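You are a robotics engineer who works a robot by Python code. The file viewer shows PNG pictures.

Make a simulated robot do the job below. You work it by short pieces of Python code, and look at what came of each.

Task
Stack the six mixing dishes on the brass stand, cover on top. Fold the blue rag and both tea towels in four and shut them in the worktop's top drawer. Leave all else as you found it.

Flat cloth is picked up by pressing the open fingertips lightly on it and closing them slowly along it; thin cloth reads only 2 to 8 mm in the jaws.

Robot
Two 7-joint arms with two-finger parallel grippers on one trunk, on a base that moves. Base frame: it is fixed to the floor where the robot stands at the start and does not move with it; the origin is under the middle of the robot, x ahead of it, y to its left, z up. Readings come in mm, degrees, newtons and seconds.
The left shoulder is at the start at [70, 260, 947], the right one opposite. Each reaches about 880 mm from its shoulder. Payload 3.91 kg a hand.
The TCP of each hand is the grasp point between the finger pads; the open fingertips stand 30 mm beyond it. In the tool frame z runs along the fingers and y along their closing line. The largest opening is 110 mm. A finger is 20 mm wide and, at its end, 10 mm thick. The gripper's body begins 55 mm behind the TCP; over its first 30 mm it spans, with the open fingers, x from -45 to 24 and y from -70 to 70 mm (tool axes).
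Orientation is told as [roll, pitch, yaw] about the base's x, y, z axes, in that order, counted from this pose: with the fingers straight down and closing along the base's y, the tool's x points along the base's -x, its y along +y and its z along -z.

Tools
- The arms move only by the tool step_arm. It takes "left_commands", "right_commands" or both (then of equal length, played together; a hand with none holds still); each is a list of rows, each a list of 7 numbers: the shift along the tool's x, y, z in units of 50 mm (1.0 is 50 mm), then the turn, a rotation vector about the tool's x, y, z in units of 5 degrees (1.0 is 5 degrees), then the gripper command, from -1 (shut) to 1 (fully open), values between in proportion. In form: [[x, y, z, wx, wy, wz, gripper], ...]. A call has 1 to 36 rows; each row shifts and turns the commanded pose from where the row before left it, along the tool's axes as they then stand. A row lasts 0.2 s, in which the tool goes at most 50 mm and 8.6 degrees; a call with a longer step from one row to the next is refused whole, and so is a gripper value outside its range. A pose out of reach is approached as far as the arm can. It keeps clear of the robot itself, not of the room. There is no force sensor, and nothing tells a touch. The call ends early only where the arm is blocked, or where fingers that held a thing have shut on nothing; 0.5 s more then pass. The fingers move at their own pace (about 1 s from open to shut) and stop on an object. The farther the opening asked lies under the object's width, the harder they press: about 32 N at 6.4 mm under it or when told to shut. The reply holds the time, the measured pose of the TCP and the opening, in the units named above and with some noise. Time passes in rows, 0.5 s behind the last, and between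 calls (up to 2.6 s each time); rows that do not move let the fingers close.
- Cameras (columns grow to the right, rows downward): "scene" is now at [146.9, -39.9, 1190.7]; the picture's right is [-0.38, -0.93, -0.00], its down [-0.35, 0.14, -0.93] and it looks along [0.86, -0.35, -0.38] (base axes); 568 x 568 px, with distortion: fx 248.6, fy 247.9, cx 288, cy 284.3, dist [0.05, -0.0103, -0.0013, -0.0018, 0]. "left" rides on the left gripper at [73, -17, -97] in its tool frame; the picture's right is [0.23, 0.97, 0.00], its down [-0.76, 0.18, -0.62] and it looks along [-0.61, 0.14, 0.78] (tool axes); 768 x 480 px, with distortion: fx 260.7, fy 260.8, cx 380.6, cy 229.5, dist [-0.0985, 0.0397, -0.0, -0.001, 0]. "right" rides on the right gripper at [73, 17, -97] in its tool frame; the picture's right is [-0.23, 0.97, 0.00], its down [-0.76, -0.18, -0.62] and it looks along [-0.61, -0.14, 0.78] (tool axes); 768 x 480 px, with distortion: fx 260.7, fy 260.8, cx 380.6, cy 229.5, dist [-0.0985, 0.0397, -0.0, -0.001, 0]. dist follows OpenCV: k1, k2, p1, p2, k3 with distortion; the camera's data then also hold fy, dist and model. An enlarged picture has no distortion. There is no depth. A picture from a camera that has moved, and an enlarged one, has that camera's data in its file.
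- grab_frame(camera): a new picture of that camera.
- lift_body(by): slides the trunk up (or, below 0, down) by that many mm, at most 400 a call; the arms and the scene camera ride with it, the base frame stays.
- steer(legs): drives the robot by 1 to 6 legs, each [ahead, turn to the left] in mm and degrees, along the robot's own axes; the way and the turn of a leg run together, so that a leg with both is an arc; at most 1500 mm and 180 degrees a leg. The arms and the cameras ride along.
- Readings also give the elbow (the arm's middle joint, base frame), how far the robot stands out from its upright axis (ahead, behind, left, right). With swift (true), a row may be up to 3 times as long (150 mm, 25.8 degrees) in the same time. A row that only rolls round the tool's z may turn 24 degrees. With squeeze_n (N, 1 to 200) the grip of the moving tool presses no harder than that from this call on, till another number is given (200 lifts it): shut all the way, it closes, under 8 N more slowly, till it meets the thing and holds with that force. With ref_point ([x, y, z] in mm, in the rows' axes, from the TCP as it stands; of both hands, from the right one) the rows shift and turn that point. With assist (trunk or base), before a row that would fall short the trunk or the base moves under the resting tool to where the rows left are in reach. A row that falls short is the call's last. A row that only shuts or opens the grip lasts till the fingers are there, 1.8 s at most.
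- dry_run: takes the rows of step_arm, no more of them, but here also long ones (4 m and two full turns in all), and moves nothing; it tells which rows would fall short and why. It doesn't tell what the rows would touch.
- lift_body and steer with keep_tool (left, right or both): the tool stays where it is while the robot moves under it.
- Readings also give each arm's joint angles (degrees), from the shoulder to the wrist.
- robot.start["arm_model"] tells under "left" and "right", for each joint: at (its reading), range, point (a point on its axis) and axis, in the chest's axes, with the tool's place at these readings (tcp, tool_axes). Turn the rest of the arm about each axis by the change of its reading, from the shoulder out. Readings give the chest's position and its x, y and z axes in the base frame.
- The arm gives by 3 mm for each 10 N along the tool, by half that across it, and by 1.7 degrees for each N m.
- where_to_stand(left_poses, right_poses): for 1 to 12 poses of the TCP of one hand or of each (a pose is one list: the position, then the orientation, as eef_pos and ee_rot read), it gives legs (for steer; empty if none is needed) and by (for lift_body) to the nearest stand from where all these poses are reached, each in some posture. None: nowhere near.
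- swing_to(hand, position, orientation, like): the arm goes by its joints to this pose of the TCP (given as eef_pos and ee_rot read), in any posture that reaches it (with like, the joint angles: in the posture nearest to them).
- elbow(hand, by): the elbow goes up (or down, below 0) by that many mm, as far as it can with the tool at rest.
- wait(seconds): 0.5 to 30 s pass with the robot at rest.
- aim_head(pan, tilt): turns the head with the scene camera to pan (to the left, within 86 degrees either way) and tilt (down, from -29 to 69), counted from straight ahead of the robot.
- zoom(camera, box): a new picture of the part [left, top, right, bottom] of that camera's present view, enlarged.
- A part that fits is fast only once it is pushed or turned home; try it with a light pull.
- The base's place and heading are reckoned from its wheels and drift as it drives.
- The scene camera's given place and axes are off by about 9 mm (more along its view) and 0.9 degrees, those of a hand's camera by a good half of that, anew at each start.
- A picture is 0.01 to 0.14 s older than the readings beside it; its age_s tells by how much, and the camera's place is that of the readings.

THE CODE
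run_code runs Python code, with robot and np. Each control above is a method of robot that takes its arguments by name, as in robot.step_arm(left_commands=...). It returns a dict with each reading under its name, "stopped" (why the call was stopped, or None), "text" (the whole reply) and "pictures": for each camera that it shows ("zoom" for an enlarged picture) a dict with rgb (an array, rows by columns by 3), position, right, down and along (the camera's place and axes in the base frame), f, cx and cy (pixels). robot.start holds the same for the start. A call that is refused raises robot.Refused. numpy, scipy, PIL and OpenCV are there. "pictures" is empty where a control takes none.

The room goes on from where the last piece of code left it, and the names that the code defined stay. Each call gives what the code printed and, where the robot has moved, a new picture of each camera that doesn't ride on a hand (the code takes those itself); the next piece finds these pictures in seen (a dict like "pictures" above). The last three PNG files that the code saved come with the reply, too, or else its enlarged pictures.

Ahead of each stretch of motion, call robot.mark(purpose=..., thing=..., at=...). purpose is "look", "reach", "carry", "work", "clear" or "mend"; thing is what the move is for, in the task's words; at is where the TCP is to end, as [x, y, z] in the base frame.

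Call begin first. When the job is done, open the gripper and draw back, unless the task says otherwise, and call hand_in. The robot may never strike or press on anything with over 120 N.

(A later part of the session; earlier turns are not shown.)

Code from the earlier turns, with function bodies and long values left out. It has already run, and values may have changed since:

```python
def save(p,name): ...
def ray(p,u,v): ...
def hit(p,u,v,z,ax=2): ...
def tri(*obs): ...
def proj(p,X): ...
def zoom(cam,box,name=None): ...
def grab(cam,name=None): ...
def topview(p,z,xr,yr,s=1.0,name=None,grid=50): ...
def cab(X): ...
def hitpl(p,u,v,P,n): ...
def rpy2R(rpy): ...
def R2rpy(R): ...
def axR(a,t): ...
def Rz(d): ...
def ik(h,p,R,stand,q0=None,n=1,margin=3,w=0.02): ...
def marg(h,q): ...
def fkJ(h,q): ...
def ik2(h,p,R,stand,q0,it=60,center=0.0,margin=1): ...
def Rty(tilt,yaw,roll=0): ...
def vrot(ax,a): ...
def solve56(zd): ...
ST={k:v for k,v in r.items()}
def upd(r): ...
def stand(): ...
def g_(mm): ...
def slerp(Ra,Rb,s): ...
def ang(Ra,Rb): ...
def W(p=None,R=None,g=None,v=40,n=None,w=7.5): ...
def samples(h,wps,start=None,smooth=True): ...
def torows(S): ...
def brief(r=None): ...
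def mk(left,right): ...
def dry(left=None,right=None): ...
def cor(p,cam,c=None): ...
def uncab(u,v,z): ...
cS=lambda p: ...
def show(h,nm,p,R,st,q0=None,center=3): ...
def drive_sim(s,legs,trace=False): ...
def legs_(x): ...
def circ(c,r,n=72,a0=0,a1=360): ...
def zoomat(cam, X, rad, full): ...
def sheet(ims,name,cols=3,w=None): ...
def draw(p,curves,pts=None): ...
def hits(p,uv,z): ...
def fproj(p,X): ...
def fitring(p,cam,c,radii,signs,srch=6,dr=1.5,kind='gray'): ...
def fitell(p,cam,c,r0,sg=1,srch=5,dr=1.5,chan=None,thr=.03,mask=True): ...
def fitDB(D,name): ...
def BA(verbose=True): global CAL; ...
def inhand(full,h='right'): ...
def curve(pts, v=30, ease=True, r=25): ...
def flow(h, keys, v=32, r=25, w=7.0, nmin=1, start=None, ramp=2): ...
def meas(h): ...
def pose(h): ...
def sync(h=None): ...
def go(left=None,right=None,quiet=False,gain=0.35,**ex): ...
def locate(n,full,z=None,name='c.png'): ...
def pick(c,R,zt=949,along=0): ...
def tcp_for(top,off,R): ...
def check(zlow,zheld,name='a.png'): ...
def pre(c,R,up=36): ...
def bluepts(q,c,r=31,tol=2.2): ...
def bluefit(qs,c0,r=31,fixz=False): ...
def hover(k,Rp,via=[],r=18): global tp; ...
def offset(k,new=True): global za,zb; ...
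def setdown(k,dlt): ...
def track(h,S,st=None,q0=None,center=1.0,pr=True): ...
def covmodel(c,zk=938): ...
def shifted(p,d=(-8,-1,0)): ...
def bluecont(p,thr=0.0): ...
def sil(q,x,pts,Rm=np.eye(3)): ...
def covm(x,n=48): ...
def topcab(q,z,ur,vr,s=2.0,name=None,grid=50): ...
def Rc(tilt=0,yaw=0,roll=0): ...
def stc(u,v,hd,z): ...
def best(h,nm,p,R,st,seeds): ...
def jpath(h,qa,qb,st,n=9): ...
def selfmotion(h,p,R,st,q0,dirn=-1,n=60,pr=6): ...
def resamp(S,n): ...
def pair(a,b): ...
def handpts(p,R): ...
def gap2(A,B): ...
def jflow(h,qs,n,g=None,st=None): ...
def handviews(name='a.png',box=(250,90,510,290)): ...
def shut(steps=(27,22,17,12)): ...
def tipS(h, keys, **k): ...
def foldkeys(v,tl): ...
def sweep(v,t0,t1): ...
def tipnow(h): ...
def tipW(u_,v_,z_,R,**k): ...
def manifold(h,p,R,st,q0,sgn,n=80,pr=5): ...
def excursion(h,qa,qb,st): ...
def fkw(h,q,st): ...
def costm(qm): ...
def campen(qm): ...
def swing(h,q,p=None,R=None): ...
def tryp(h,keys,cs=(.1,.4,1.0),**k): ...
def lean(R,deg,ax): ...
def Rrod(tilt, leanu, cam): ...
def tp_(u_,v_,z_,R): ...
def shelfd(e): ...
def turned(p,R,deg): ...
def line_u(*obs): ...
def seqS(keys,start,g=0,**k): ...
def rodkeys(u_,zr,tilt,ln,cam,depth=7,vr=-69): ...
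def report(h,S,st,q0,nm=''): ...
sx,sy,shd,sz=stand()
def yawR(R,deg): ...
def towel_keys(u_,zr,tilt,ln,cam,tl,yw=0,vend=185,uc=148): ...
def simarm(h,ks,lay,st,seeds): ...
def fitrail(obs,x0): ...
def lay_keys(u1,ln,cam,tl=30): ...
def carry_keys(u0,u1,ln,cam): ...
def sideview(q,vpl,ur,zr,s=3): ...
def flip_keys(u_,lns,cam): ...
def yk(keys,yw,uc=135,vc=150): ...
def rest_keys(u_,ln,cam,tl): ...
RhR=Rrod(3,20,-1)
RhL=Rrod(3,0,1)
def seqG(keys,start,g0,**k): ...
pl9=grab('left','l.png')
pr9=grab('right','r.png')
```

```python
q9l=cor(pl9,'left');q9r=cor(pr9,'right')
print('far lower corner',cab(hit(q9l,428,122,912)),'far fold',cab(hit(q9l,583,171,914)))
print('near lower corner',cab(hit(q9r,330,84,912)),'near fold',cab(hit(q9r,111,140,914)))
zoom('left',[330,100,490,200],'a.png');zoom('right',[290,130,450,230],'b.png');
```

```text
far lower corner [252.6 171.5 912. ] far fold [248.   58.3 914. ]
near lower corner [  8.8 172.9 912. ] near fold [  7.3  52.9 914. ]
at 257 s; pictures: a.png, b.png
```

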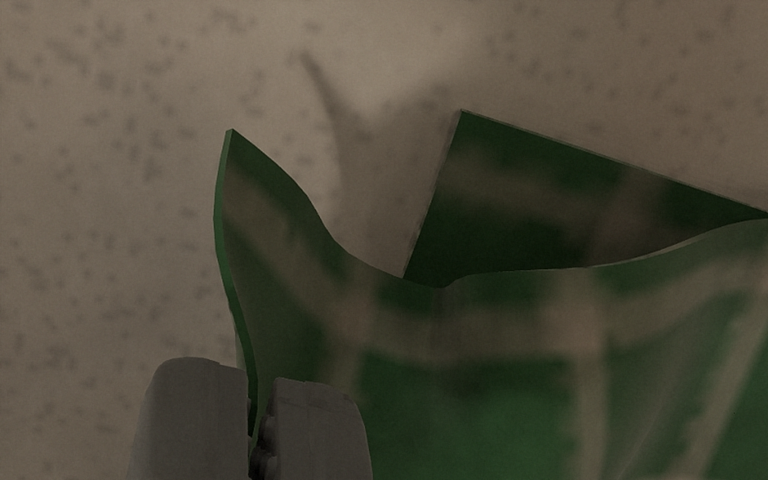

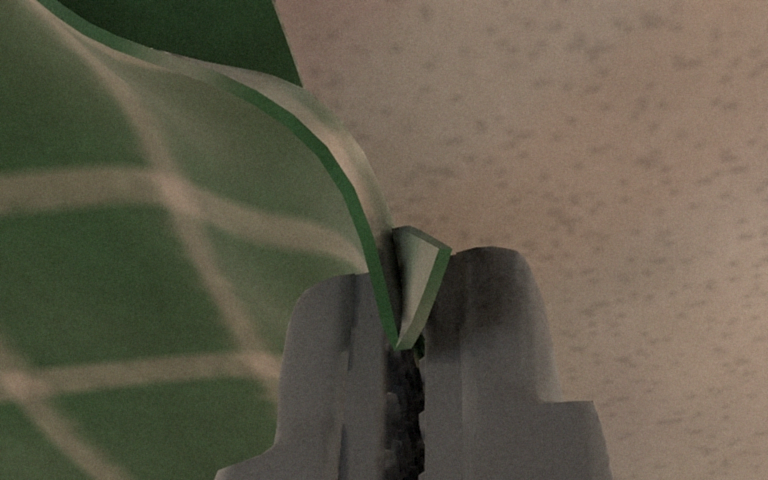

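```python
TL=[(150,1028,6),(58,1068,12),(12,1052,18),(10,1036,18)];TR=[(142,1010,5),(55,1046,10),(12,1032,14),(10,1018,14)]
A,B=pair(tipS('left',[(222,b,c,Rrod(t,0,1)) for b,c,t in TL],v=24,r=30),tipS('right',[(52,b,c,Rrod(t,22,-1)) for b,c,t in TR],v=24,r=30))
print([round(np.linalg.norm((a[0]+30*a[1][:,2])-(b[0]+30*b[1][:,2]))) for a,b in zip(A,B)])
o=track('left',A,center=.4,pr=False);print('shelf',min(shelfd(x) for x in o[:,2:5]));o=track('right',B,center=.4,pr=False);print(o[:,1].min(),o[-1,2:].round())
t=dry(A,B)
if 'every row' in t:
    robot.mark(purpose='mend',thing='green tea towel',at=[float(x) for x in B[-1][0]])
    go(A,B,gain=0.2)
    pl10=grab('left','l.png');pr10=grab('right','r.png');zs=zoom('scene',[140,200,290,350],'b.png')
```

```text
[170, 170, 170, 170, 171, 171, 171, 171, 171, 172, 172, 171, 171, 171]
shelf 136.56455436556527
12.339612774629202 [-253.  -46. 1349.   79.   12. -101.   90.  -60.  -32.  108.]
dry 13 every row is in reach
left err [-0.1 -0.6 -0.2] ang 0.24 | [987.7, -705.2, 1064.3] [17.9, 0.1, -174.2] gap 1.8 q [87.0, 8.2, -111.9, 56.4, -51.8, 5.7, 13.3] elb [ 213.  325. 1393.]
right err [-0.6  0.1  0. ] ang 0.28 | [807.2, -726.0, 1045.0] [-15.1, -21.5, 11.4] gap 2.2 q [76.0, 12.9, -95.9, 89.7, -63.8, -34.6, 106.1] elb [-260.  -46. 1331.]
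at 261 s; pictures: scene, l.png, r.png, b.png
```

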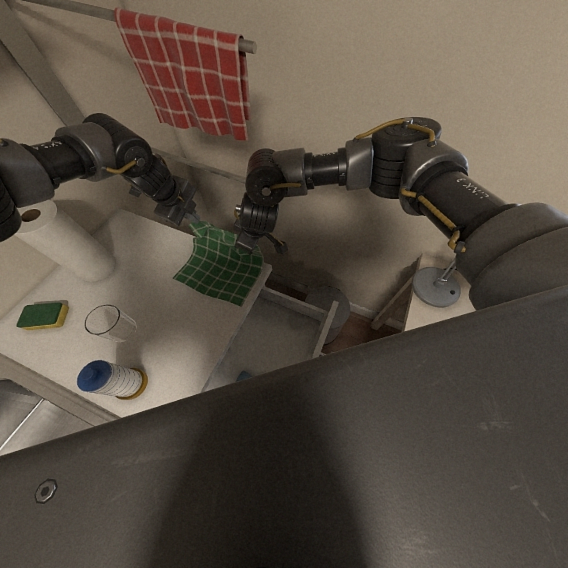

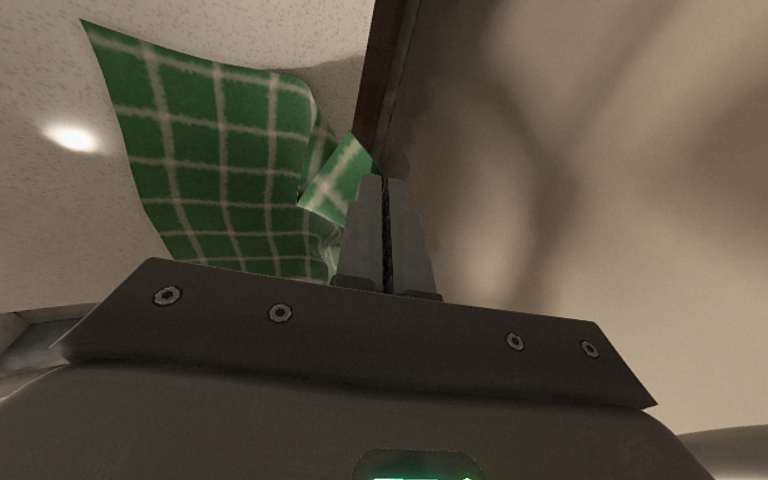

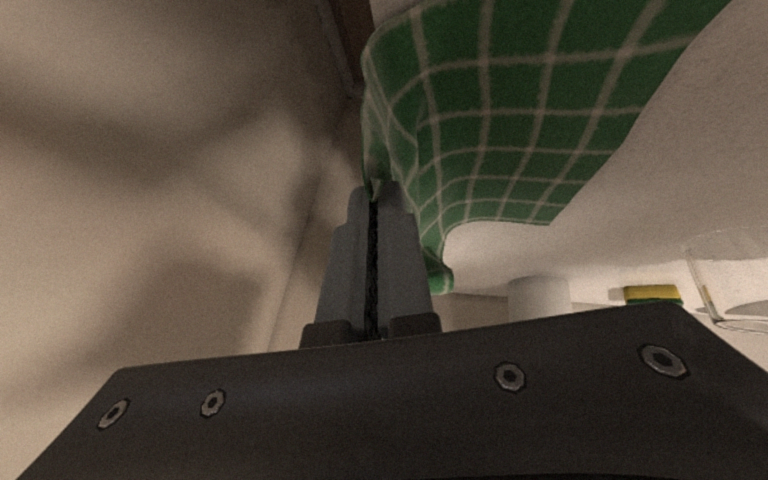

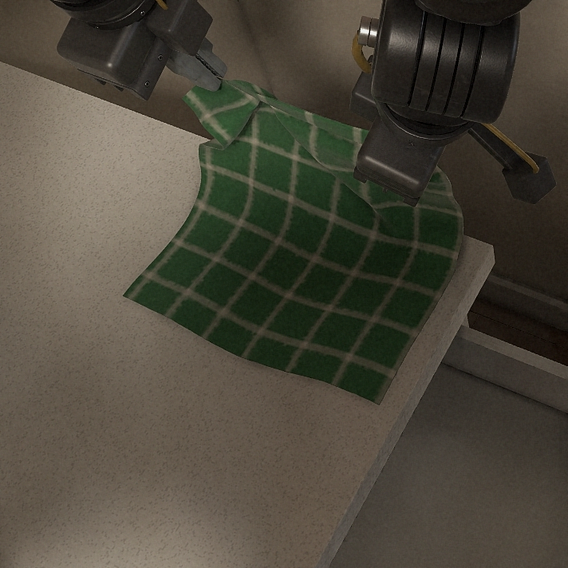

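```python
cz=cS(zs)
print(cab(hit(cz,124,296,912)),cab(hit(cz,378,403,912)),cab(hit(cor(pl10,'left'),80,18,912)))
topcab(cz,912,(-20,300),(-30,230),2.5,'a.png',50);print(tipnow('left'),tipnow('right'))
```

```text
[253.5 166.9 912. ] [  9.9 169.3 912. ] [252.8 160.9 912. ]
[ 221.9    9.5 1035.8] [  51.5   10.1 1018.1]
at 261 s; pictures: a.png
```

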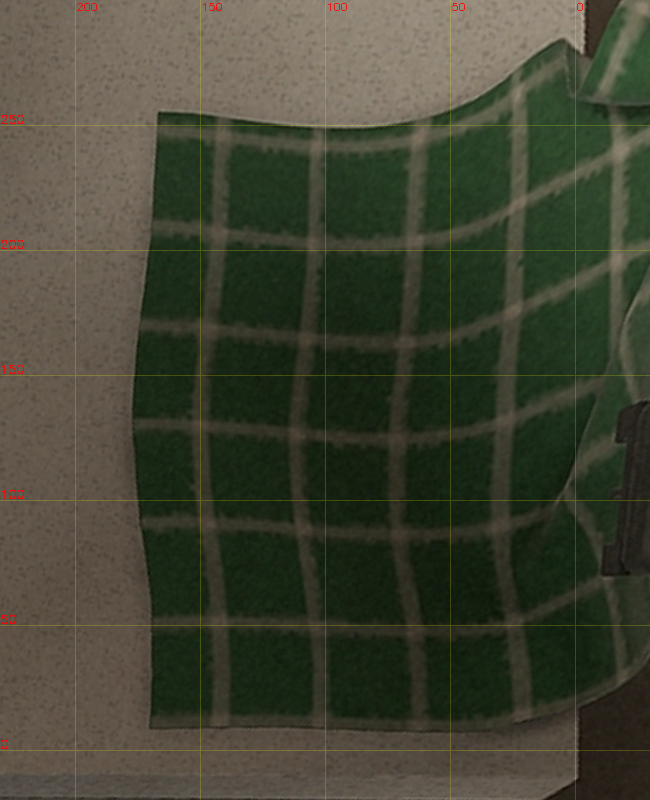

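```python
TL=[(227,62,1012,18),(239,138,964,22),(237,154,947,24),(218,156,922,24)];TR=[(56,56,998,14),(67,126,957,18),(65,140,943,20),(46,143,925,20)]
A,B=pair(tipS('left',[(a,b,c,Rrod(t,0,1)) for a,b,c,t in TL],v=18,r=15),tipS('right',[(a,b,c,Rrod(t,24,-1)) for a,b,c,t in TR],v=18,r=15))
print([round(np.linalg.norm((a[0]+30*a[1][:,2])-(b[0]+30*b[1][:,2]))) for a,b in zip(A,B)])
o=track('right',B,center=.4,pr=False);print(o[:,1].min(),o[-1,2:].round())
t=dry(A,B)
if 'every row' in t:
    robot.mark(purpose='mend',thing='green tea towel',at=[float(x) for x in B[-1][0]])
    go(A,B,gain=0.2)
    za=zoom('left',[300,70,620,270],'a.png');zb=zoom('right',[130,60,450,260],'b.png');zs=zoom('scene',[150,220,280,350],'c.png')
```

```text
[171, 171, 171, 171, 172, 172, 172, 172, 172, 173, 173, 174, 172, 172, 173]
19.61978105272358 [-206.   34. 1253.   64.   -1. -106.   89.  -63.  -55.  118.]
dry 14 every row is in reach
left err [-0.   0.4 -0.4] ang 0.36 | [968.2, -556.5, 949.0] [24.0, -0.3, -174.2] gap 1.8 q [75.5, 31.0, -116.2, 87.6, -31.7, -16.5, 10.8] elb [ 291.  458. 1326.]
right err [-0.1  0.3  0.1] ang 0.24 | [786.6, -591.6, 950.9] [-21.5, -22.6, 14.6] gap 2.2 q [63.0, -0.5, -103.9, 89.4, -63.5, -56.4, 116.3] elb [-212.   33. 1245.]
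at 264 s; pictures: scene, a.png, b.png, c.png
```

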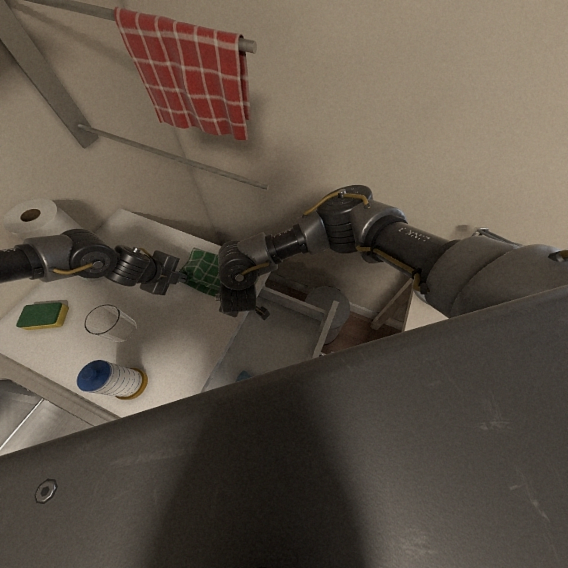

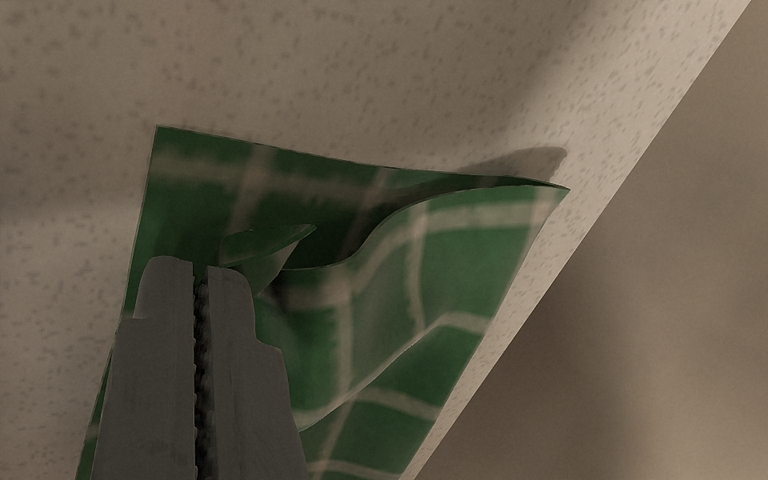

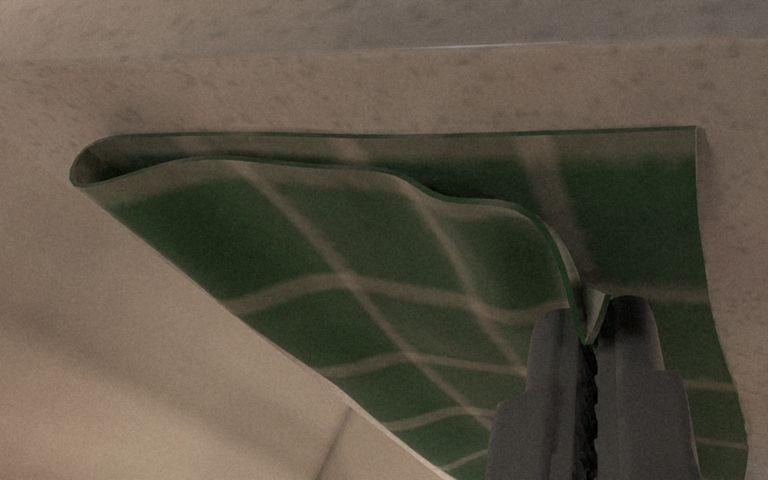

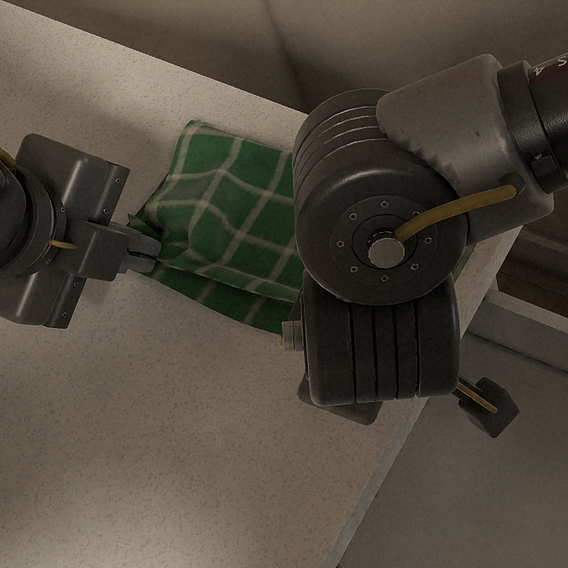

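```python
zs=zoom('scene',[165,240,235,310],'c.png');za=zoom('left',[350,110,490,200],'a.png')
topcab(cS(zs),915,(100,290),(0,200),4,'b.png',25);print(tipnow('left'),tipnow('right'))
```

```text
[217.8 156.4 921.6] [ 46.  143.4 925.1]
at 264 s; pictures: c.png, a.png, b.png
```

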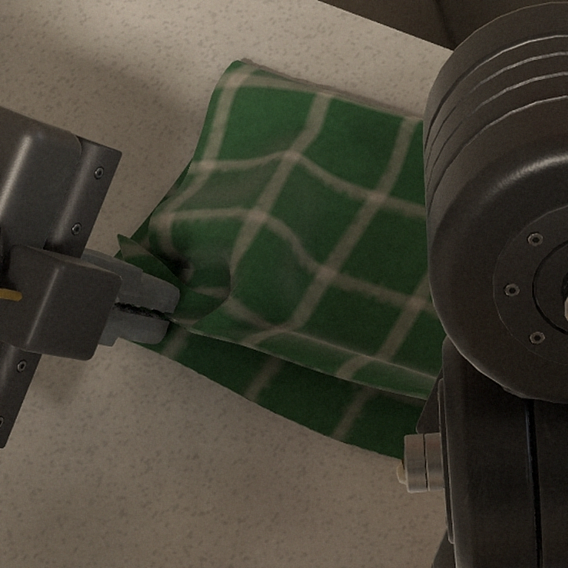

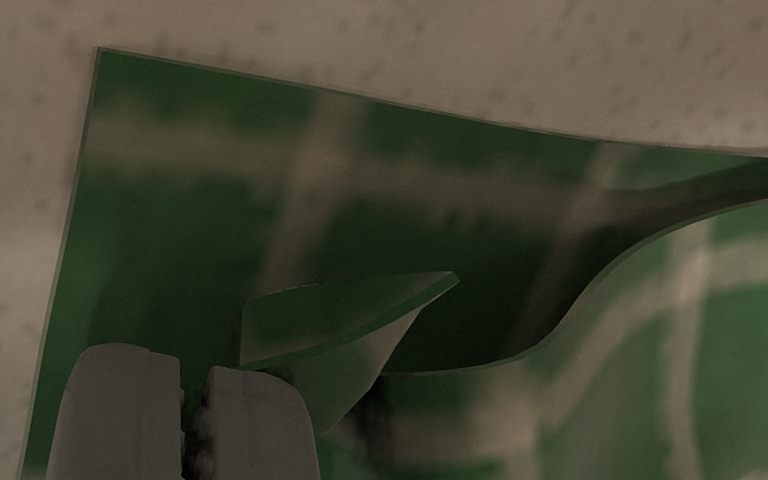

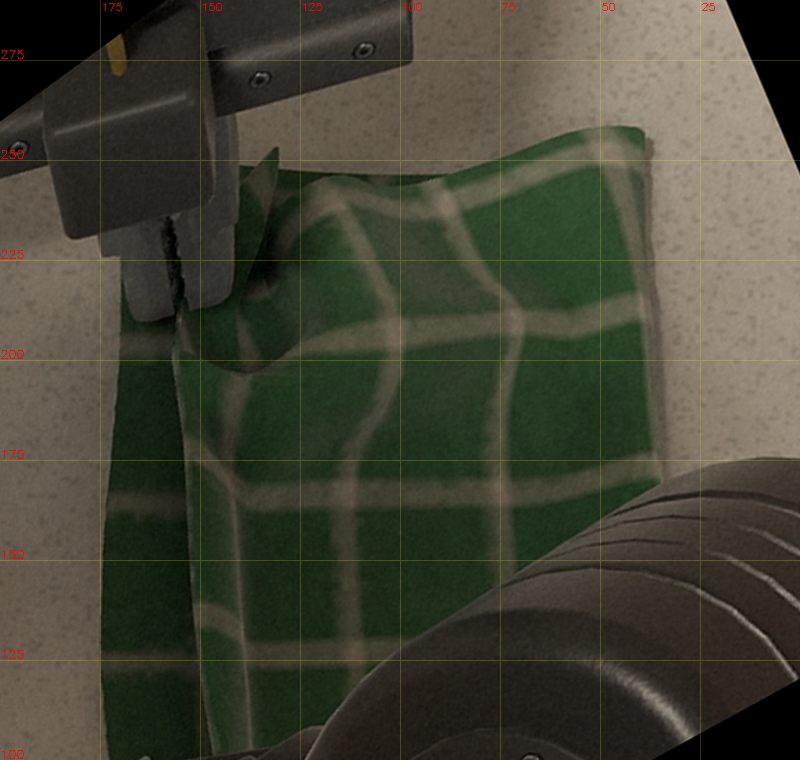

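```python
A,B=pair(tipS('left',[(222,177,923,Rrod(30,0,1))],v=10,ramp=1),tipS('right',[(46,158,925,Rrod(25,26,-1))],v=10,ramp=1))
t=dry(A,B)
if 'every row' in t:
    go(A,B,gain=0.2)
    za=zoom('left',[320,70,620,260],'a.png');zb=zoom('right',[130,60,450,260],'c.png');zs=zoom('scene',[160,240,240,320])
    topcab(cS(zs),915,(90,290),(0,210),3.5,'b.png',25)
```

```text
dry 4 every row is in reach
left err [-0.6 -0.8 -0.1] ang 0.14 | [969.1, -533.6, 948.9] [30.0, 0.1, -174.1] gap 1.8 q [73.1, 37.2, -116.5, 93.6, -22.7, -21.0, 5.1] elb [ 304.  499. 1318.]
right err [ 0.6  0.2 -0. ] ang 0.08 | [784.6, -574.9, 949.4] [-27.5, -23.4, 17.7] gap 2.1 q [60.9, -3.9, -105.2, 88.9, -67.9, -63.8, 120.2] elb [-200.   55. 1234.]
at 265 s; pictures: scene, a.png, c.png, b.png
```

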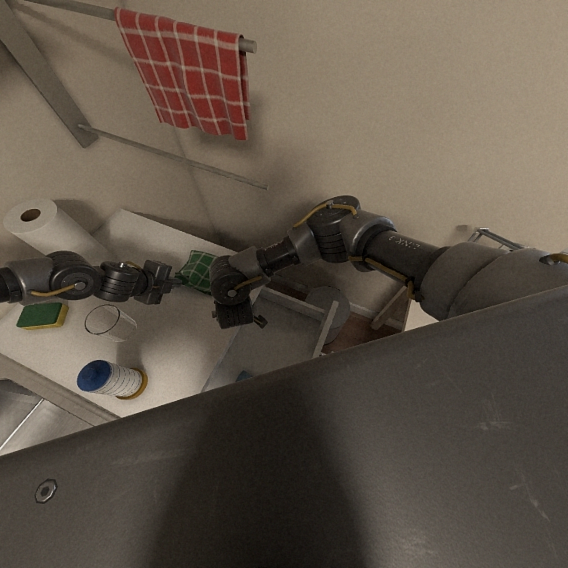

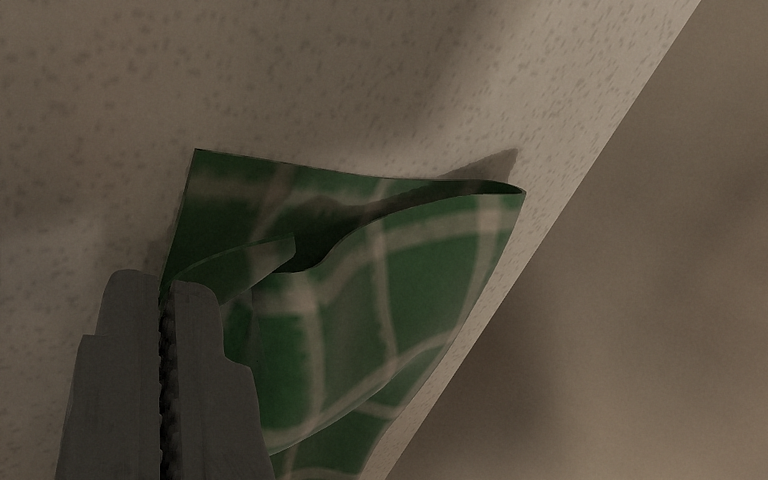

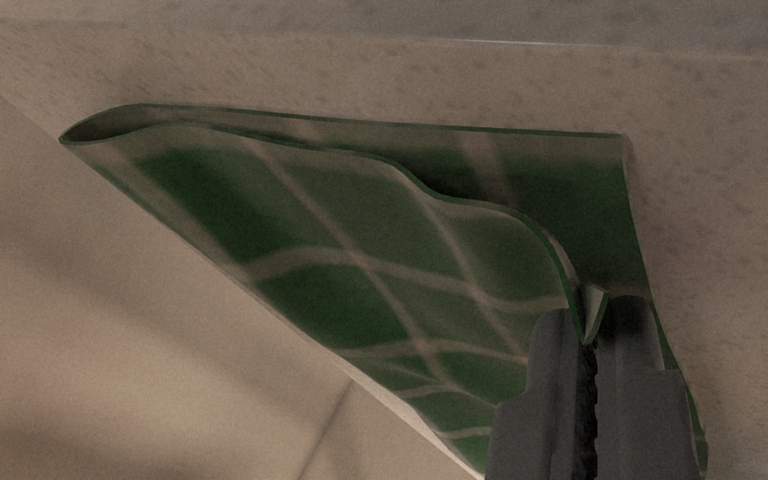

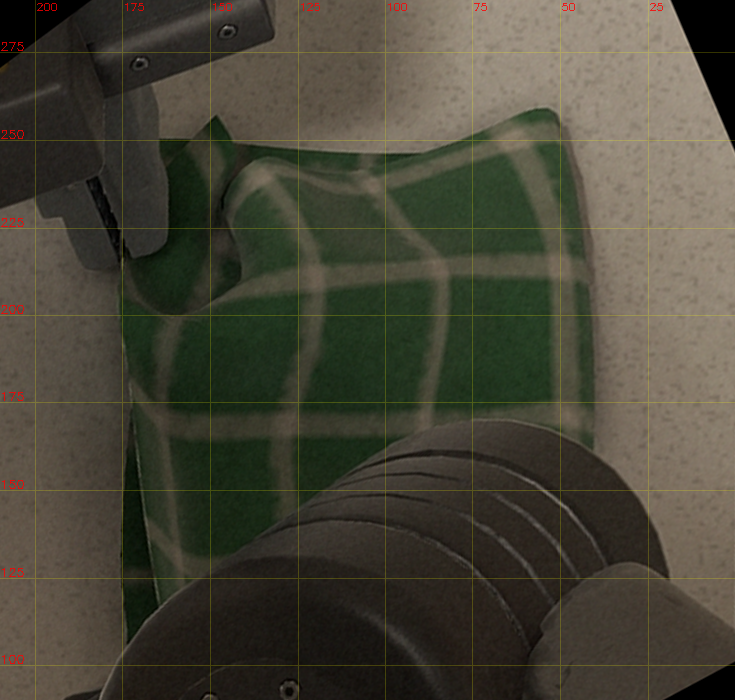

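```python
RL_=pose('left')[1];RR_=pose('right')[1]
SL=samples('left',[tipW(222,176,926,RL_,g=g_(16),n=2)]);SR=samples('right',[tipW(46,157,928,RR_,g=g_(16),n=2)])
a=seqG([(222,198,934,RL_),(224,222,985,RL_)],SL[-1],g_(16),v=16,r=15,ramp=1);b=seqG([(46,180,935,Rrod(22,28,-1)),(44,205,985,Rrod(15,32,-1))],SR[-1],g_(16),v=16,r=15,ramp=1)
a,b=pair(a,b);A=SL+a[1:];B=SR+b[1:]
gl=min(min(np.hypot(max(0,np.hypot(*(cab(X)[:2]-[281,360]))-39),max(0,X[2]-996))-r for X,r in zip(*handpts(a_,b_))) for a_,b_,g in A);print('glass',gl)
t=dry(A,B)
if 'every row' in t and gl>8:
    robot.mark(purpose='clear',thing='green tea towel',at=[float(x) for x in B[-1][0]])
    go(A,B,gain=0.2)
    pl11=grab('left','l.png');pr11=grab('right','r.png');zs=zoom('scene',[150,225,280,355])
    topcab(cS(zs),915,(-10,290),(0,240),2.6,'b.png',25)
```

```text
glass 21.61035565513741
dry 8 every row is in reach
left err [ 0.5 -0.3  0.5] ang 0.11 | [967.5, -488.2, 1011.5] [30.0, 0.1, -174.1] gap 15.8 q [79.5, 46.7, -115.7, 108.0, -28.8, -24.0, 8.0] elb [ 324.  552. 1360.]
right err [-0.2  0.1  0.1] ang 0.29 | [774.6, -533.5, 1009.7] [-17.7, -31.0, 15.4] gap 16.1 q [65.1, -2.5, -101.5, 103.7, -73.8, -60.8, 133.7] elb [-197.   38. 1260.]
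at 267 s; pictures: scene, l.png, r.png, b.png
```

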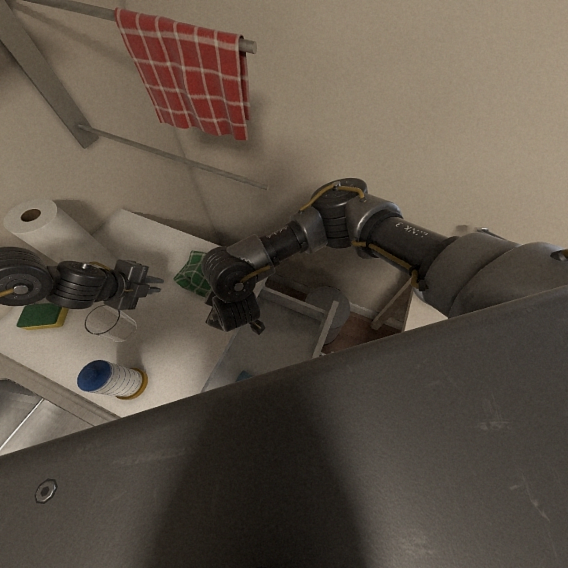

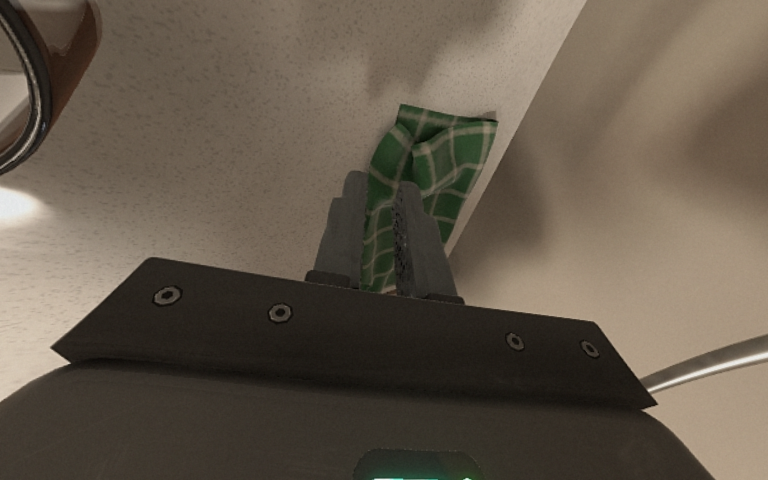

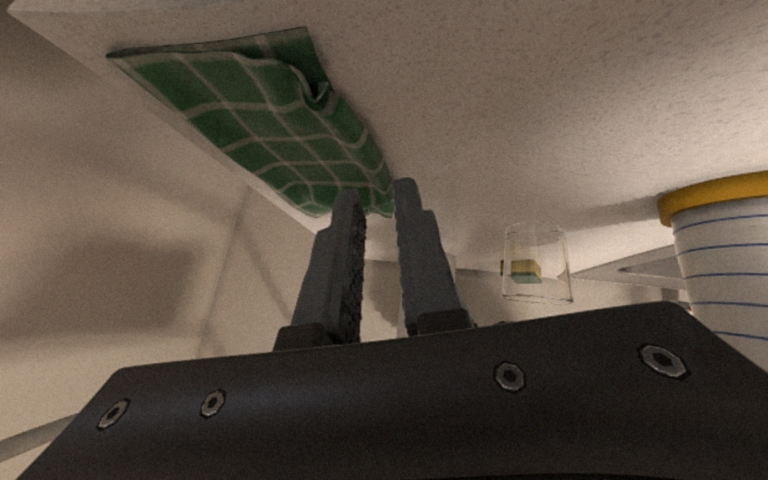

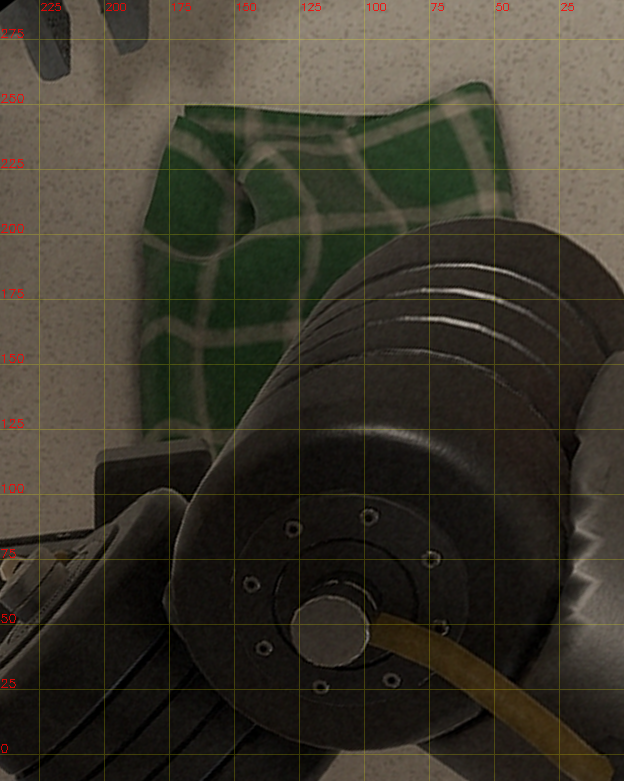

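```python
za=zoom('left',[340,85,520,205],'a.png');zb=zoom('right',[200,5,400,135],'b.png');zs=zoom('scene',[168,243,222,297],'c.png')
```

```text
at 267 s; pictures: a.png, b.png, c.png
```

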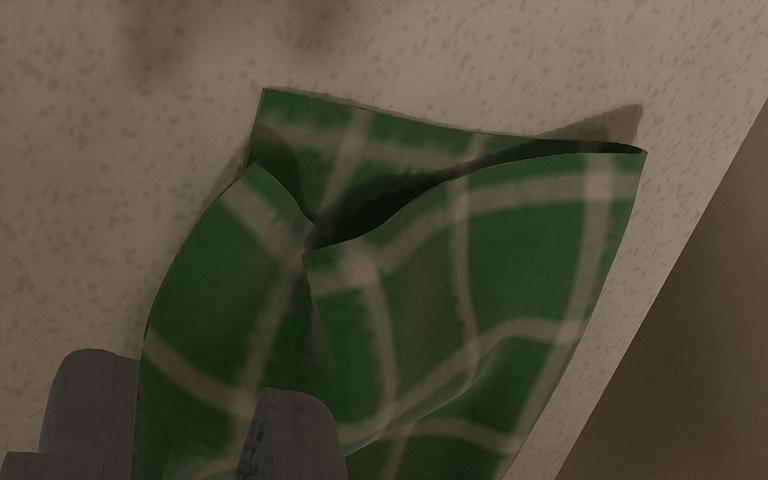

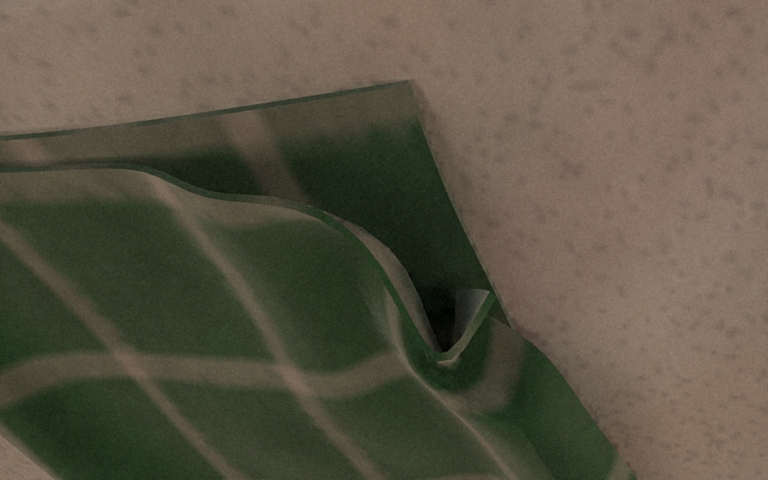

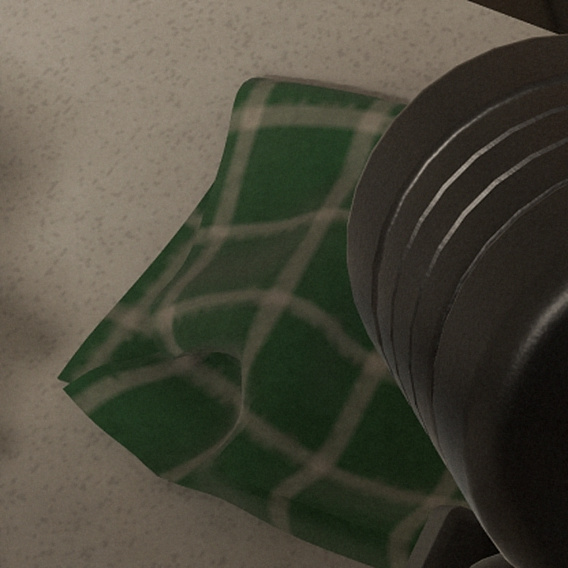

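```python
def Rpin(ln,yw=90): return Rz(yw)@Rrod(0,ln,-1)
def fold2_keys(uc,vc,ln,tl,vend=285,ud=-112):
    Rp=Rpin(ln)
    k1=[(uc-25,vc+25,985,slerp(pose('right')[1],Rp,.75),g_(44)),(uc,vc,935,Rp)]
    k2=[(uc,vc,911,Rp),(uc,vc,1050,Rp),(-20,vc+10,1055,Rpin(ln,45)),(ud,vend-165,960,Rrod(0,ln,-1)),(ud,vend-160,885,Rrod(0,ln,-1)),(ud,vend-100,858,Rrod(tl/2,ln,-1)),(ud,vend-35,810,Rrod(tl,ln,-1)),(ud,vend,786,Rrod(tl,ln,-1))]
    return k1,k2
for ln,tl in ((8,15),(0,15)):
    k1,k2=fold2_keys(130.5,110,ln,tl)
    S=tipS('right',k1,v=30,r=30);S2=seqG(k2,S[-1],-1,v=45,r=30)
    o=track('right',S+S2[1:],center=.4,pr=False);print('ln',ln,len(S),len(S2))
    for (p_,R,g),x in list(zip(S+S2[1:],o))[::3]+[((S+S2)[-1],o[-1])]: print(np.round(cab(p_+30*R[:,2])),'e',x[0].round(),'elb',x[2:5].round(),x[5:].round())
    al=S+S2[1:];al=al[::2]+([al[-1]] if len(al)%2==0 else []);dry(None,al)
    print(gap2([pose('left')]*len(S),S))
```

```text
ln 8 16 25
[ 44. 205. 985.] e 0.0 elb [-194.   38. 1266.] [  66.   -3. -103.  104.  -73.  -60.  135.]
[ 56. 191. 985.] e 0.0 elb [-204.   11. 1292.] [  71.    1. -105.  102.  -59.  -48.  111.]
[ 75. 170. 985.] e 0.0 elb [-204.   -2. 1321.] [  75.    2. -105.   93.  -53.  -29.   84.]
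[ 93. 149. 984.] e 0.0 elb [-182.   11. 1346.] [  79.   -2. -108.   79.  -54.  -10.   60.]
[115. 125. 965.] e 0.0 elb [-136.   67. 1351.] [  80.  -13. -116.   53.  -56.   12.   33.]
[130. 110. 935.] e 15.0 elb [-112.  109. 1354.] [  83.  -22. -146.   44.  -34.   35.   37.]
[130. 110. 993.] e 13.0 elb [-107.  108. 1389.] [  88.  -22. -138.   46.  -47.   37.   31.]
[  78.  114. 1052.] e 0.0 elb [-149.   36. 1441.] [  95.   -9. -120.   71.  -57.   20.   44.]
[  12.  118. 1054.] e 0.0 elb [-203.  -19. 1436.] [  94.    3. -113.   93.  -60.    5.   71.]
[ -44.  120. 1030.] e 0.0 elb [-240.  -47. 1413.] [  90.   10. -112.  106.  -60.   -7.   96.]
[-84. 120. 989.] e 0.0 elb [-262.  -57. 1375.] [  84.   14. -115.  112.  -60.  -18.  117.]
[-112.  122.  925.] e 0.0 elb [-279.  -53. 1318.] [  76.   15. -118.  109.  -57.  -28.  128.]
[-112.  212.  838.] e 0.0 elb [-215.   48. 1223.] [  60.   -2. -123.   98.  -66.  -46.  141.]
[-112.  285.  786.] e 0.0 elb [-208.  138. 1162.] [  47.  -12. -123.   82.  -70.  -55.  142.]
[-112.  285.  786.] e 0.0 elb [-208.  138. 1162.] [  47.  -12. -123.   82.  -70.  -55.  142.]
dry 20 right hand would fall short: row 7, 8, 9 (row 7: joint 2 at its end (1 is at the shoulder); short by 5.0 mm and 2.0 degrees; another posture of the arm reaches the last pose; with assist the robot looks for a place from which the rows are in reach)
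68.91317870004332
ln 0 17 25
[ 44. 205. 985.] e 0.0 elb [-194.   38. 1266.] [  66.   -3. -103.  104.  -73.  -60.  135.]
[ 55. 192. 985.] e 0.0 elb [-198.   17. 1293.] [  71.   -0. -105.  101.  -62.  -49.  114.]
[ 72. 173. 985.] e 0.0 elb [-193.    8. 1322.] [  76.   -0. -106.   94.  -57.  -33.   90.]
[ 90. 153. 985.] e 0.0 elb [-173.   20. 1347.] [  80.   -4. -108.   82.  -58.  -16.   68.]
[108. 133. 975.] e 0.0 elb [-140.   59. 1358.] [  81.  -12. -113.   63.  -59.   -0.   44.]
[128. 112. 940.] e 14.0 elb [-112.  123. 1326.] [  76.  -22. -120.   36.  -63.   12.   16.]
[130. 110. 949.] e 95.0 elb [-115.  131. 1307.] [  71.  -22. -108.   25.  -82.    7.   -1.]
[ 100.  112. 1051.] e 0.0 elb [-126.   70. 1402.] [  88.  -14. -106.   57.  -75.    7.   26.]
[  34.  116. 1053.] e 0.0 elb [-167.   15. 1417.] [  90.   -4. -107.   83.  -73.    2.   61.]
[ -29.  120. 1043.] e 0.0 elb [-201.  -18. 1421.] [  91.    3. -110.  100.  -70.   -2.   91.]
[ -71.  120. 1003.] e 0.0 elb [-220.  -32. 1394.] [  87.    7. -114.  105.  -67.   -9.  113.]
[-107.  120.  958.] e 0.0 elb [-242.  -41. 1357.] [  82.   10. -117.  107.  -65.  -16.  132.]
[-112.  175.  862.] e 0.0 elb [-210.   19. 1270.] [  68.    0. -123.   97.  -64.  -29.  137.]
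[-112.  273.  794.] e 0.0 elb [-179.  146. 1188.] [  51.  -16. -126.   79.  -74.  -41.  146.]
[-112.  285.  786.] e 0.0 elb [-185.  158. 1175.] [  48.  -17. -125.   76.  -74.  -43.  144.]
dry 20 right hand would fall short: row 8, 9, 10 (row 8: joint 2 at its end (1 is at the shoulder); short by 14.0 mm and 5.0 degrees; another posture of the arm reaches the last pose; with assist the robot looks for a place from which the rows are in reach)
55.94587784056151
at 267 s; pictures: scene
```

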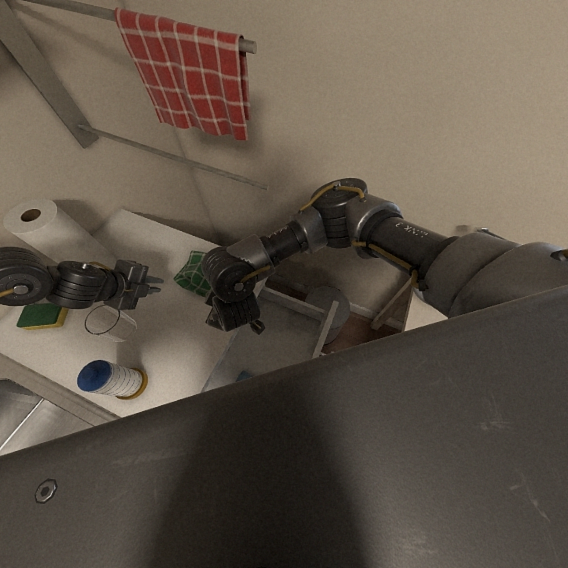

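```python
qR=np.array(ST['right_joint angles']);qL=np.array(ST['left_joint angles'])
for zc in (1340,1300,1250):
    st=(sx,sy,shd,zc)
    for ln in (8,15):
        k1,k2=fold2_keys(130.5,110,ln,15)
        S=tipS('right',k1,v=30,r=30);S2=seqG(k2,S[-1],-1,v=45,r=30)
        e,q0,_=ik2('right',*pose('right'),st,qR,center=1)
        o=track('right',S+S2[1:],st=st,q0=q0,center=.4,pr=False)
        print(zc,ln,'e%.0f m%.0f'%(o[:,0].max(),o[:,1].min()),q0.round(),o[len(S)+1,5:].round(),o[-1,5:].round(),o[-1,2:5].round())
print('left')
for sg in (1,-1):
    R0=Rrod(0,0,1)
    ks=[(150,140,980,Rz(sg*70)@R0),(130,110,911,Rz(sg*90)@R0),(130,110,1050,Rz(sg*90)@R0),(-20,120,1055,Rz(sg*135)@R0),(-112,120,960,Rz(sg*179.9)@R0),(-112,125,885,Rrod(0,0,-1)),(-112,185,858,Rrod(8,0,-1)),(-112,285,786,Rrod(15,0,-1))]
    S=tipS('left',ks,v=40,r=20);o=track('left',S,center=.4,pr=False)
    for (p_,R,g),x in list(zip(S,o))[::5]+[(S[-1],o[-1])]: print(sg,np.round(cab(p_+30*R[:,2])),'e',x[0].round(),'elb',x[2:5].round(),x[5:].round())
```

```text
1340 8 e3 m1 [  92.  -12. -114.  115.  -72.  -43.  162.] [  91.  -22. -130.   44.  -56.   35.   25.] [  61.  -20. -129.  100.  -83.  -43.  171.] [-144.  140. 1154.]
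1340 15 e5 m1 [  92.  -12. -114.  115.  -72.  -43.  162.] [  91.  -21. -137.   44.  -45.   46.   30.] [  59.  -17. -129.  103.  -83.  -53.  171.] [-159.  128. 1139.]
1300 8 e14 m1 [  99.  -13. -113.  118.  -71.  -38.  167.] [  96.  -20. -128.   49.  -57.   36.   27.] [  67.  -19. -125.  106.  -83.  -38.  171.] [-135.  123. 1145.]
1300 15 e19 m1 [  99.  -13. -113.  118.  -71.  -38.  167.] [  95.  -19. -131.   47.  -52.   45.   27.] [  64.  -16. -126.  110.  -83.  -48.  171.] [-150.  109. 1129.]
1250 8 e29 m1 [ 109.  -13. -110.  122.  -69.  -31.  170.] [ 102.  -19. -127.   54.  -57.   40.   30.] [  74.  -18. -120.  113.  -83.  -30.  171.] [-125.  105. 1137.]
1250 15 e35 m1 [ 109.  -13. -110.  122.  -69.  -31.  170.] [ 101.  -18. -129.   51.  -52.   48.   30.] [  71.  -15. -120.  118.  -83.  -41.  171.] [-141.   89. 1121.]
left
1 [224. 222. 985.] e 0.0 elb [ 325.  553. 1358.] [  79.   47. -115.  108.  -29.  -24.    8.]
1 [198. 193. 983.] e 0.0 elb [ 304.  469. 1356.] [  80.   34. -109.  104.  -51.  -26.   49.]
1 [166. 158. 981.] e 0.0 elb [ 255.  378. 1357.] [  81.   18. -106.   87.  -67.  -13.   86.]
1 [130. 110. 926.] e 0.0 elb [ 183.  317. 1318.] [  75.    4. -108.   61.  -67.   -4.  109.]
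1 [  80.  113. 1052.] e 0.0 elb [ 194.  306. 1417.] [  90.    4. -107.   84.  -73.    2.  141.]
1 [ -28.  120. 1046.] e 37.0 elb [ 143.  277. 1361.] [ 81.  -4. -95.  78. -83.  -3. 171.]
1 [-95. 120. 977.] e 55.0 elb [ -97.  424. 1092.] [  13.  -22.  -19.   87.  -58. -109.  122.]
1 [-112.  190.  854.] e 0.0 elb [ -52.  523. 1053.] [  5.  -5. -47.  92. -15. -91. 112.]
1 [-112.  285.  786.] e 0.0 elb [  22.  618. 1051.] [  3.  14. -65.  98.  -5. -73. 122.]
-1 [224. 222. 985.] e 0.0 elb [ 325.  553. 1358.] [  79.   47. -115.  108.  -29.  -24.    8.]
-1 [198. 193. 983.] e 0.0 elb [ 310.  477. 1375.] [  84.   36. -115.  100.  -42.  -13.   -6.]
-1 [166. 158. 981.] e 0.0 elb [ 256.  372. 1394.] [  88.   18. -119.   87.  -54.   -1.  -27.]
-1 [130. 110. 926.] e 0.0 elb [ 176.  299. 1357.] [  83.    1. -126.   66.  -53.    7.  -59.]
-1 [  80.  113. 1052.] e 0.0 elb [ 183.  299. 1452.] [  96.    2. -119.   86.  -62.    8.  -56.]
-1 [ -28.  120. 1046.] e 0.0 elb [ 123.  262. 1457.] [  97.   -9. -119.   92.  -60.    6.  -74.]
-1 [-95. 120. 977.] e 0.0 elb [  69.  240. 1392.] [  87.  -18. -121.   84.  -60.    0. -106.]
-1 [-112.  190.  854.] e 0.0 elb [  91.  287. 1259.] [  66.  -10. -123.   88.  -56.  -30. -122.]
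-1 [-112.  285.  786.] e 0.0 elb [ 122.  362. 1181.] [  53.    0. -130.   96.  -40.  -52. -134.]
at 267 s; pictures: none, as the robot has not moved
```

```python
RpL=Rz(-90)@Rrod(0,0,1)
wL=tipS('left',[(200,195,990,slerp(pose('left')[1],RpL,.3),g_(44)),(135,115,975,slerp(pose('left')[1],RpL,.95)),(130.5,110,935,RpL)],v=26,r=25)
wR=tipS('right',[(10,150,1090,Rrod(25,38,-1),g_(40)),(10,40,1270,Rrod(55,42,-1)),(15,5,1340,Rrod(70,44,-1))],v=40,r=60)
A,B=pair(wL,wR);print(len(A),'gap',gap2(A,B))
o=track('right',B,center=.4,pr=False);print(o[:,0].max(),o[:,1].min(),o[-1,2:].round())
for tilt in (75,90):
  for ln in (42,50):
    S=seqG(rodkeys(62,1429,tilt,ln,-1,vr=-64),B[-1],0,v=25);o2=track('right',S,q0=o[-1,5:],center=.4,pr=False);print(tilt,ln,o2[:,0].max().round(),o2[:,1].min().round(),o2[-1,2:].round())
dry(A,B)
```

```text
18 gap 120.90067138141828
13.708167185446403 1.0 [-173.  143. 1653.  134.  -17. -137.  133.  -83.  -51.  171.]
75 42 7.0 1.0 [-246.   95. 1694.  139.   -3. -128.  119.  -70.  -46.  133.]
75 50 7.0 1.0 [-288.   34. 1675.  134.    8. -124.  122.  -61.  -55.  116.]
90 42 11.0 1.0 [-175.  163. 1665.  137.  -19. -141.  120.  -83.  -53.  154.]
90 50 7.0 1.0 [-208.  109. 1670.  135.  -10. -138.  123.  -78.  -65.  142.]
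dry 17 right hand would fall short: row 6, 7, 8 (row 6: joint 5, 7 at its end (1 is at the shoulder); short by 9.0 mm and 1.0 degrees; the last pose is in reach with the trunk moved by -50.0 mm; with assist the robot looks for a place from which the rows are in reach)
at 267 s; pictures: scene
```

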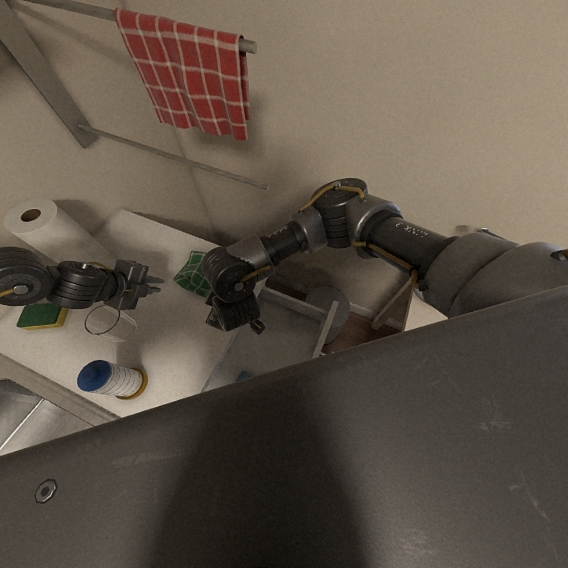

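```python
wR=tipS('right',[(30,110,1080,Rrod(18,38,-1),g_(40)),(42,15,1270,Rrod(42,42,-1)),(45,-8,1355,Rrod(55,42,-1))],v=40,r=60)
A,B=pair(wL,wR);print(len(A),'gap',gap2(A,B))
o=track('right',B,center=.4,pr=False);print(o[:,0].max(),o[:,1].min(),o[-1,2:].round())
for tilt in (68,75):
  for ln in (42,50):
    S=seqG(rodkeys(62,1429,tilt,ln,-1,vr=-64),B[-1],0,v=25);o2=track('right',S,q0=o[-1,5:],center=.4,pr=False);print(tilt,ln,o2[:,0].max().round(),o2[:,1].min().round(),o2[-1,2:].round())
o=track('left',A,center=.4,pr=False);print(o[:,1].min(),o[-1,2:].round())
print('rail gap',min(min(np.hypot(cab(X)[1]+64,X[2]-1169)-r for X,r in zip(*handpts(a_,b_))) for a_,b_,g in B))
dry(A,B)
```

```text
18 gap 116.67021849186543
9.829787526860035e-05 10.785475922551285 [-253.   43. 1658.  130.    3. -121.  124.  -69.  -41.  140.]
68 42 0.0 14.0 [-274.   65. 1693.  137.    3. -123.  118.  -67.  -41.  126.]
68 50 0.0 15.0 [-312.   10. 1666.  132.   13. -118.  121.  -59.  -49.  112.]
75 42 0.0 11.0 [-247.   92. 1693.  138.   -3. -128.  119.  -70.  -46.  133.]
75 50 0.0 15.0 [-289.   27. 1669.  133.    9. -122.  122.  -63.  -55.  116.]
22.31618552467296 [ 179.  301. 1361.   83.    2. -125.   67.  -55.    6.  -60.]
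rail gap 108.81792724062365
dry 17 every row is in reach
at 267 s; pictures: scene
```

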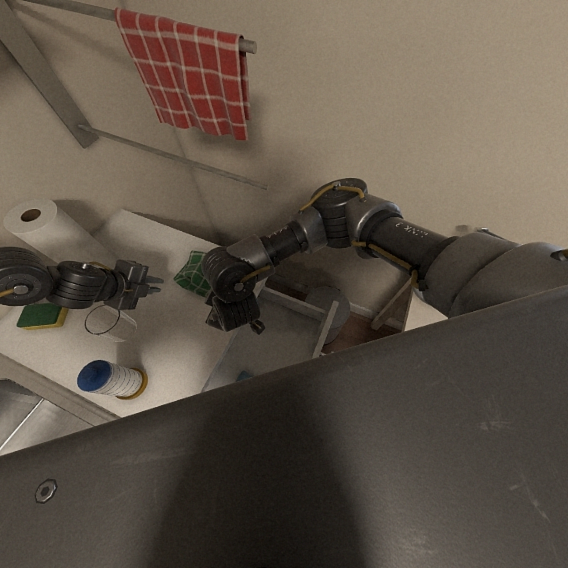

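```python
pS_before=grab('scene');zred=zoom('scene',[200,20,290,150],'c.png')
robot.mark(purpose='reach',thing='green tea towel',at=[float(x) for x in tp_(130.5,110,911,RpL)])
go(A,B,gain=0.3)
pl12=grab('left','l.png');pr12=grab('right','r.png');zs=zoom('scene',[150,225,280,355])
topcab(cS(zs),915,(-10,290),(0,240),2.6,'b.png',25);print(tipnow('left'),tipnow('right'))
```

```text
left err [-0.2 -0.3 -0.2] ang 0.25 | [887.1, -624.3, 964.8] [0.2, -0.1, 96.1] gap 43.8 q [84.1, 0.9, -127.6, 67.4, -52.7, 8.2, -58.0] elb [ 177.  298. 1367.]
right err [-0.3 -0.6  0.1] ang 0.2 | [792.4, -734.8, 1367.9] [-62.4, -22.4, 42.4] gap 40.0 q [129.8, 3.5, -119.6, 124.0, -70.1, -41.2, 139.2] elb [-255.   40. 1656.]
[130.2 109.7 934.8] [  44.6   -8.6 1355. ]
at 271 s; pictures: scene, l.png, r.png, b.png
```

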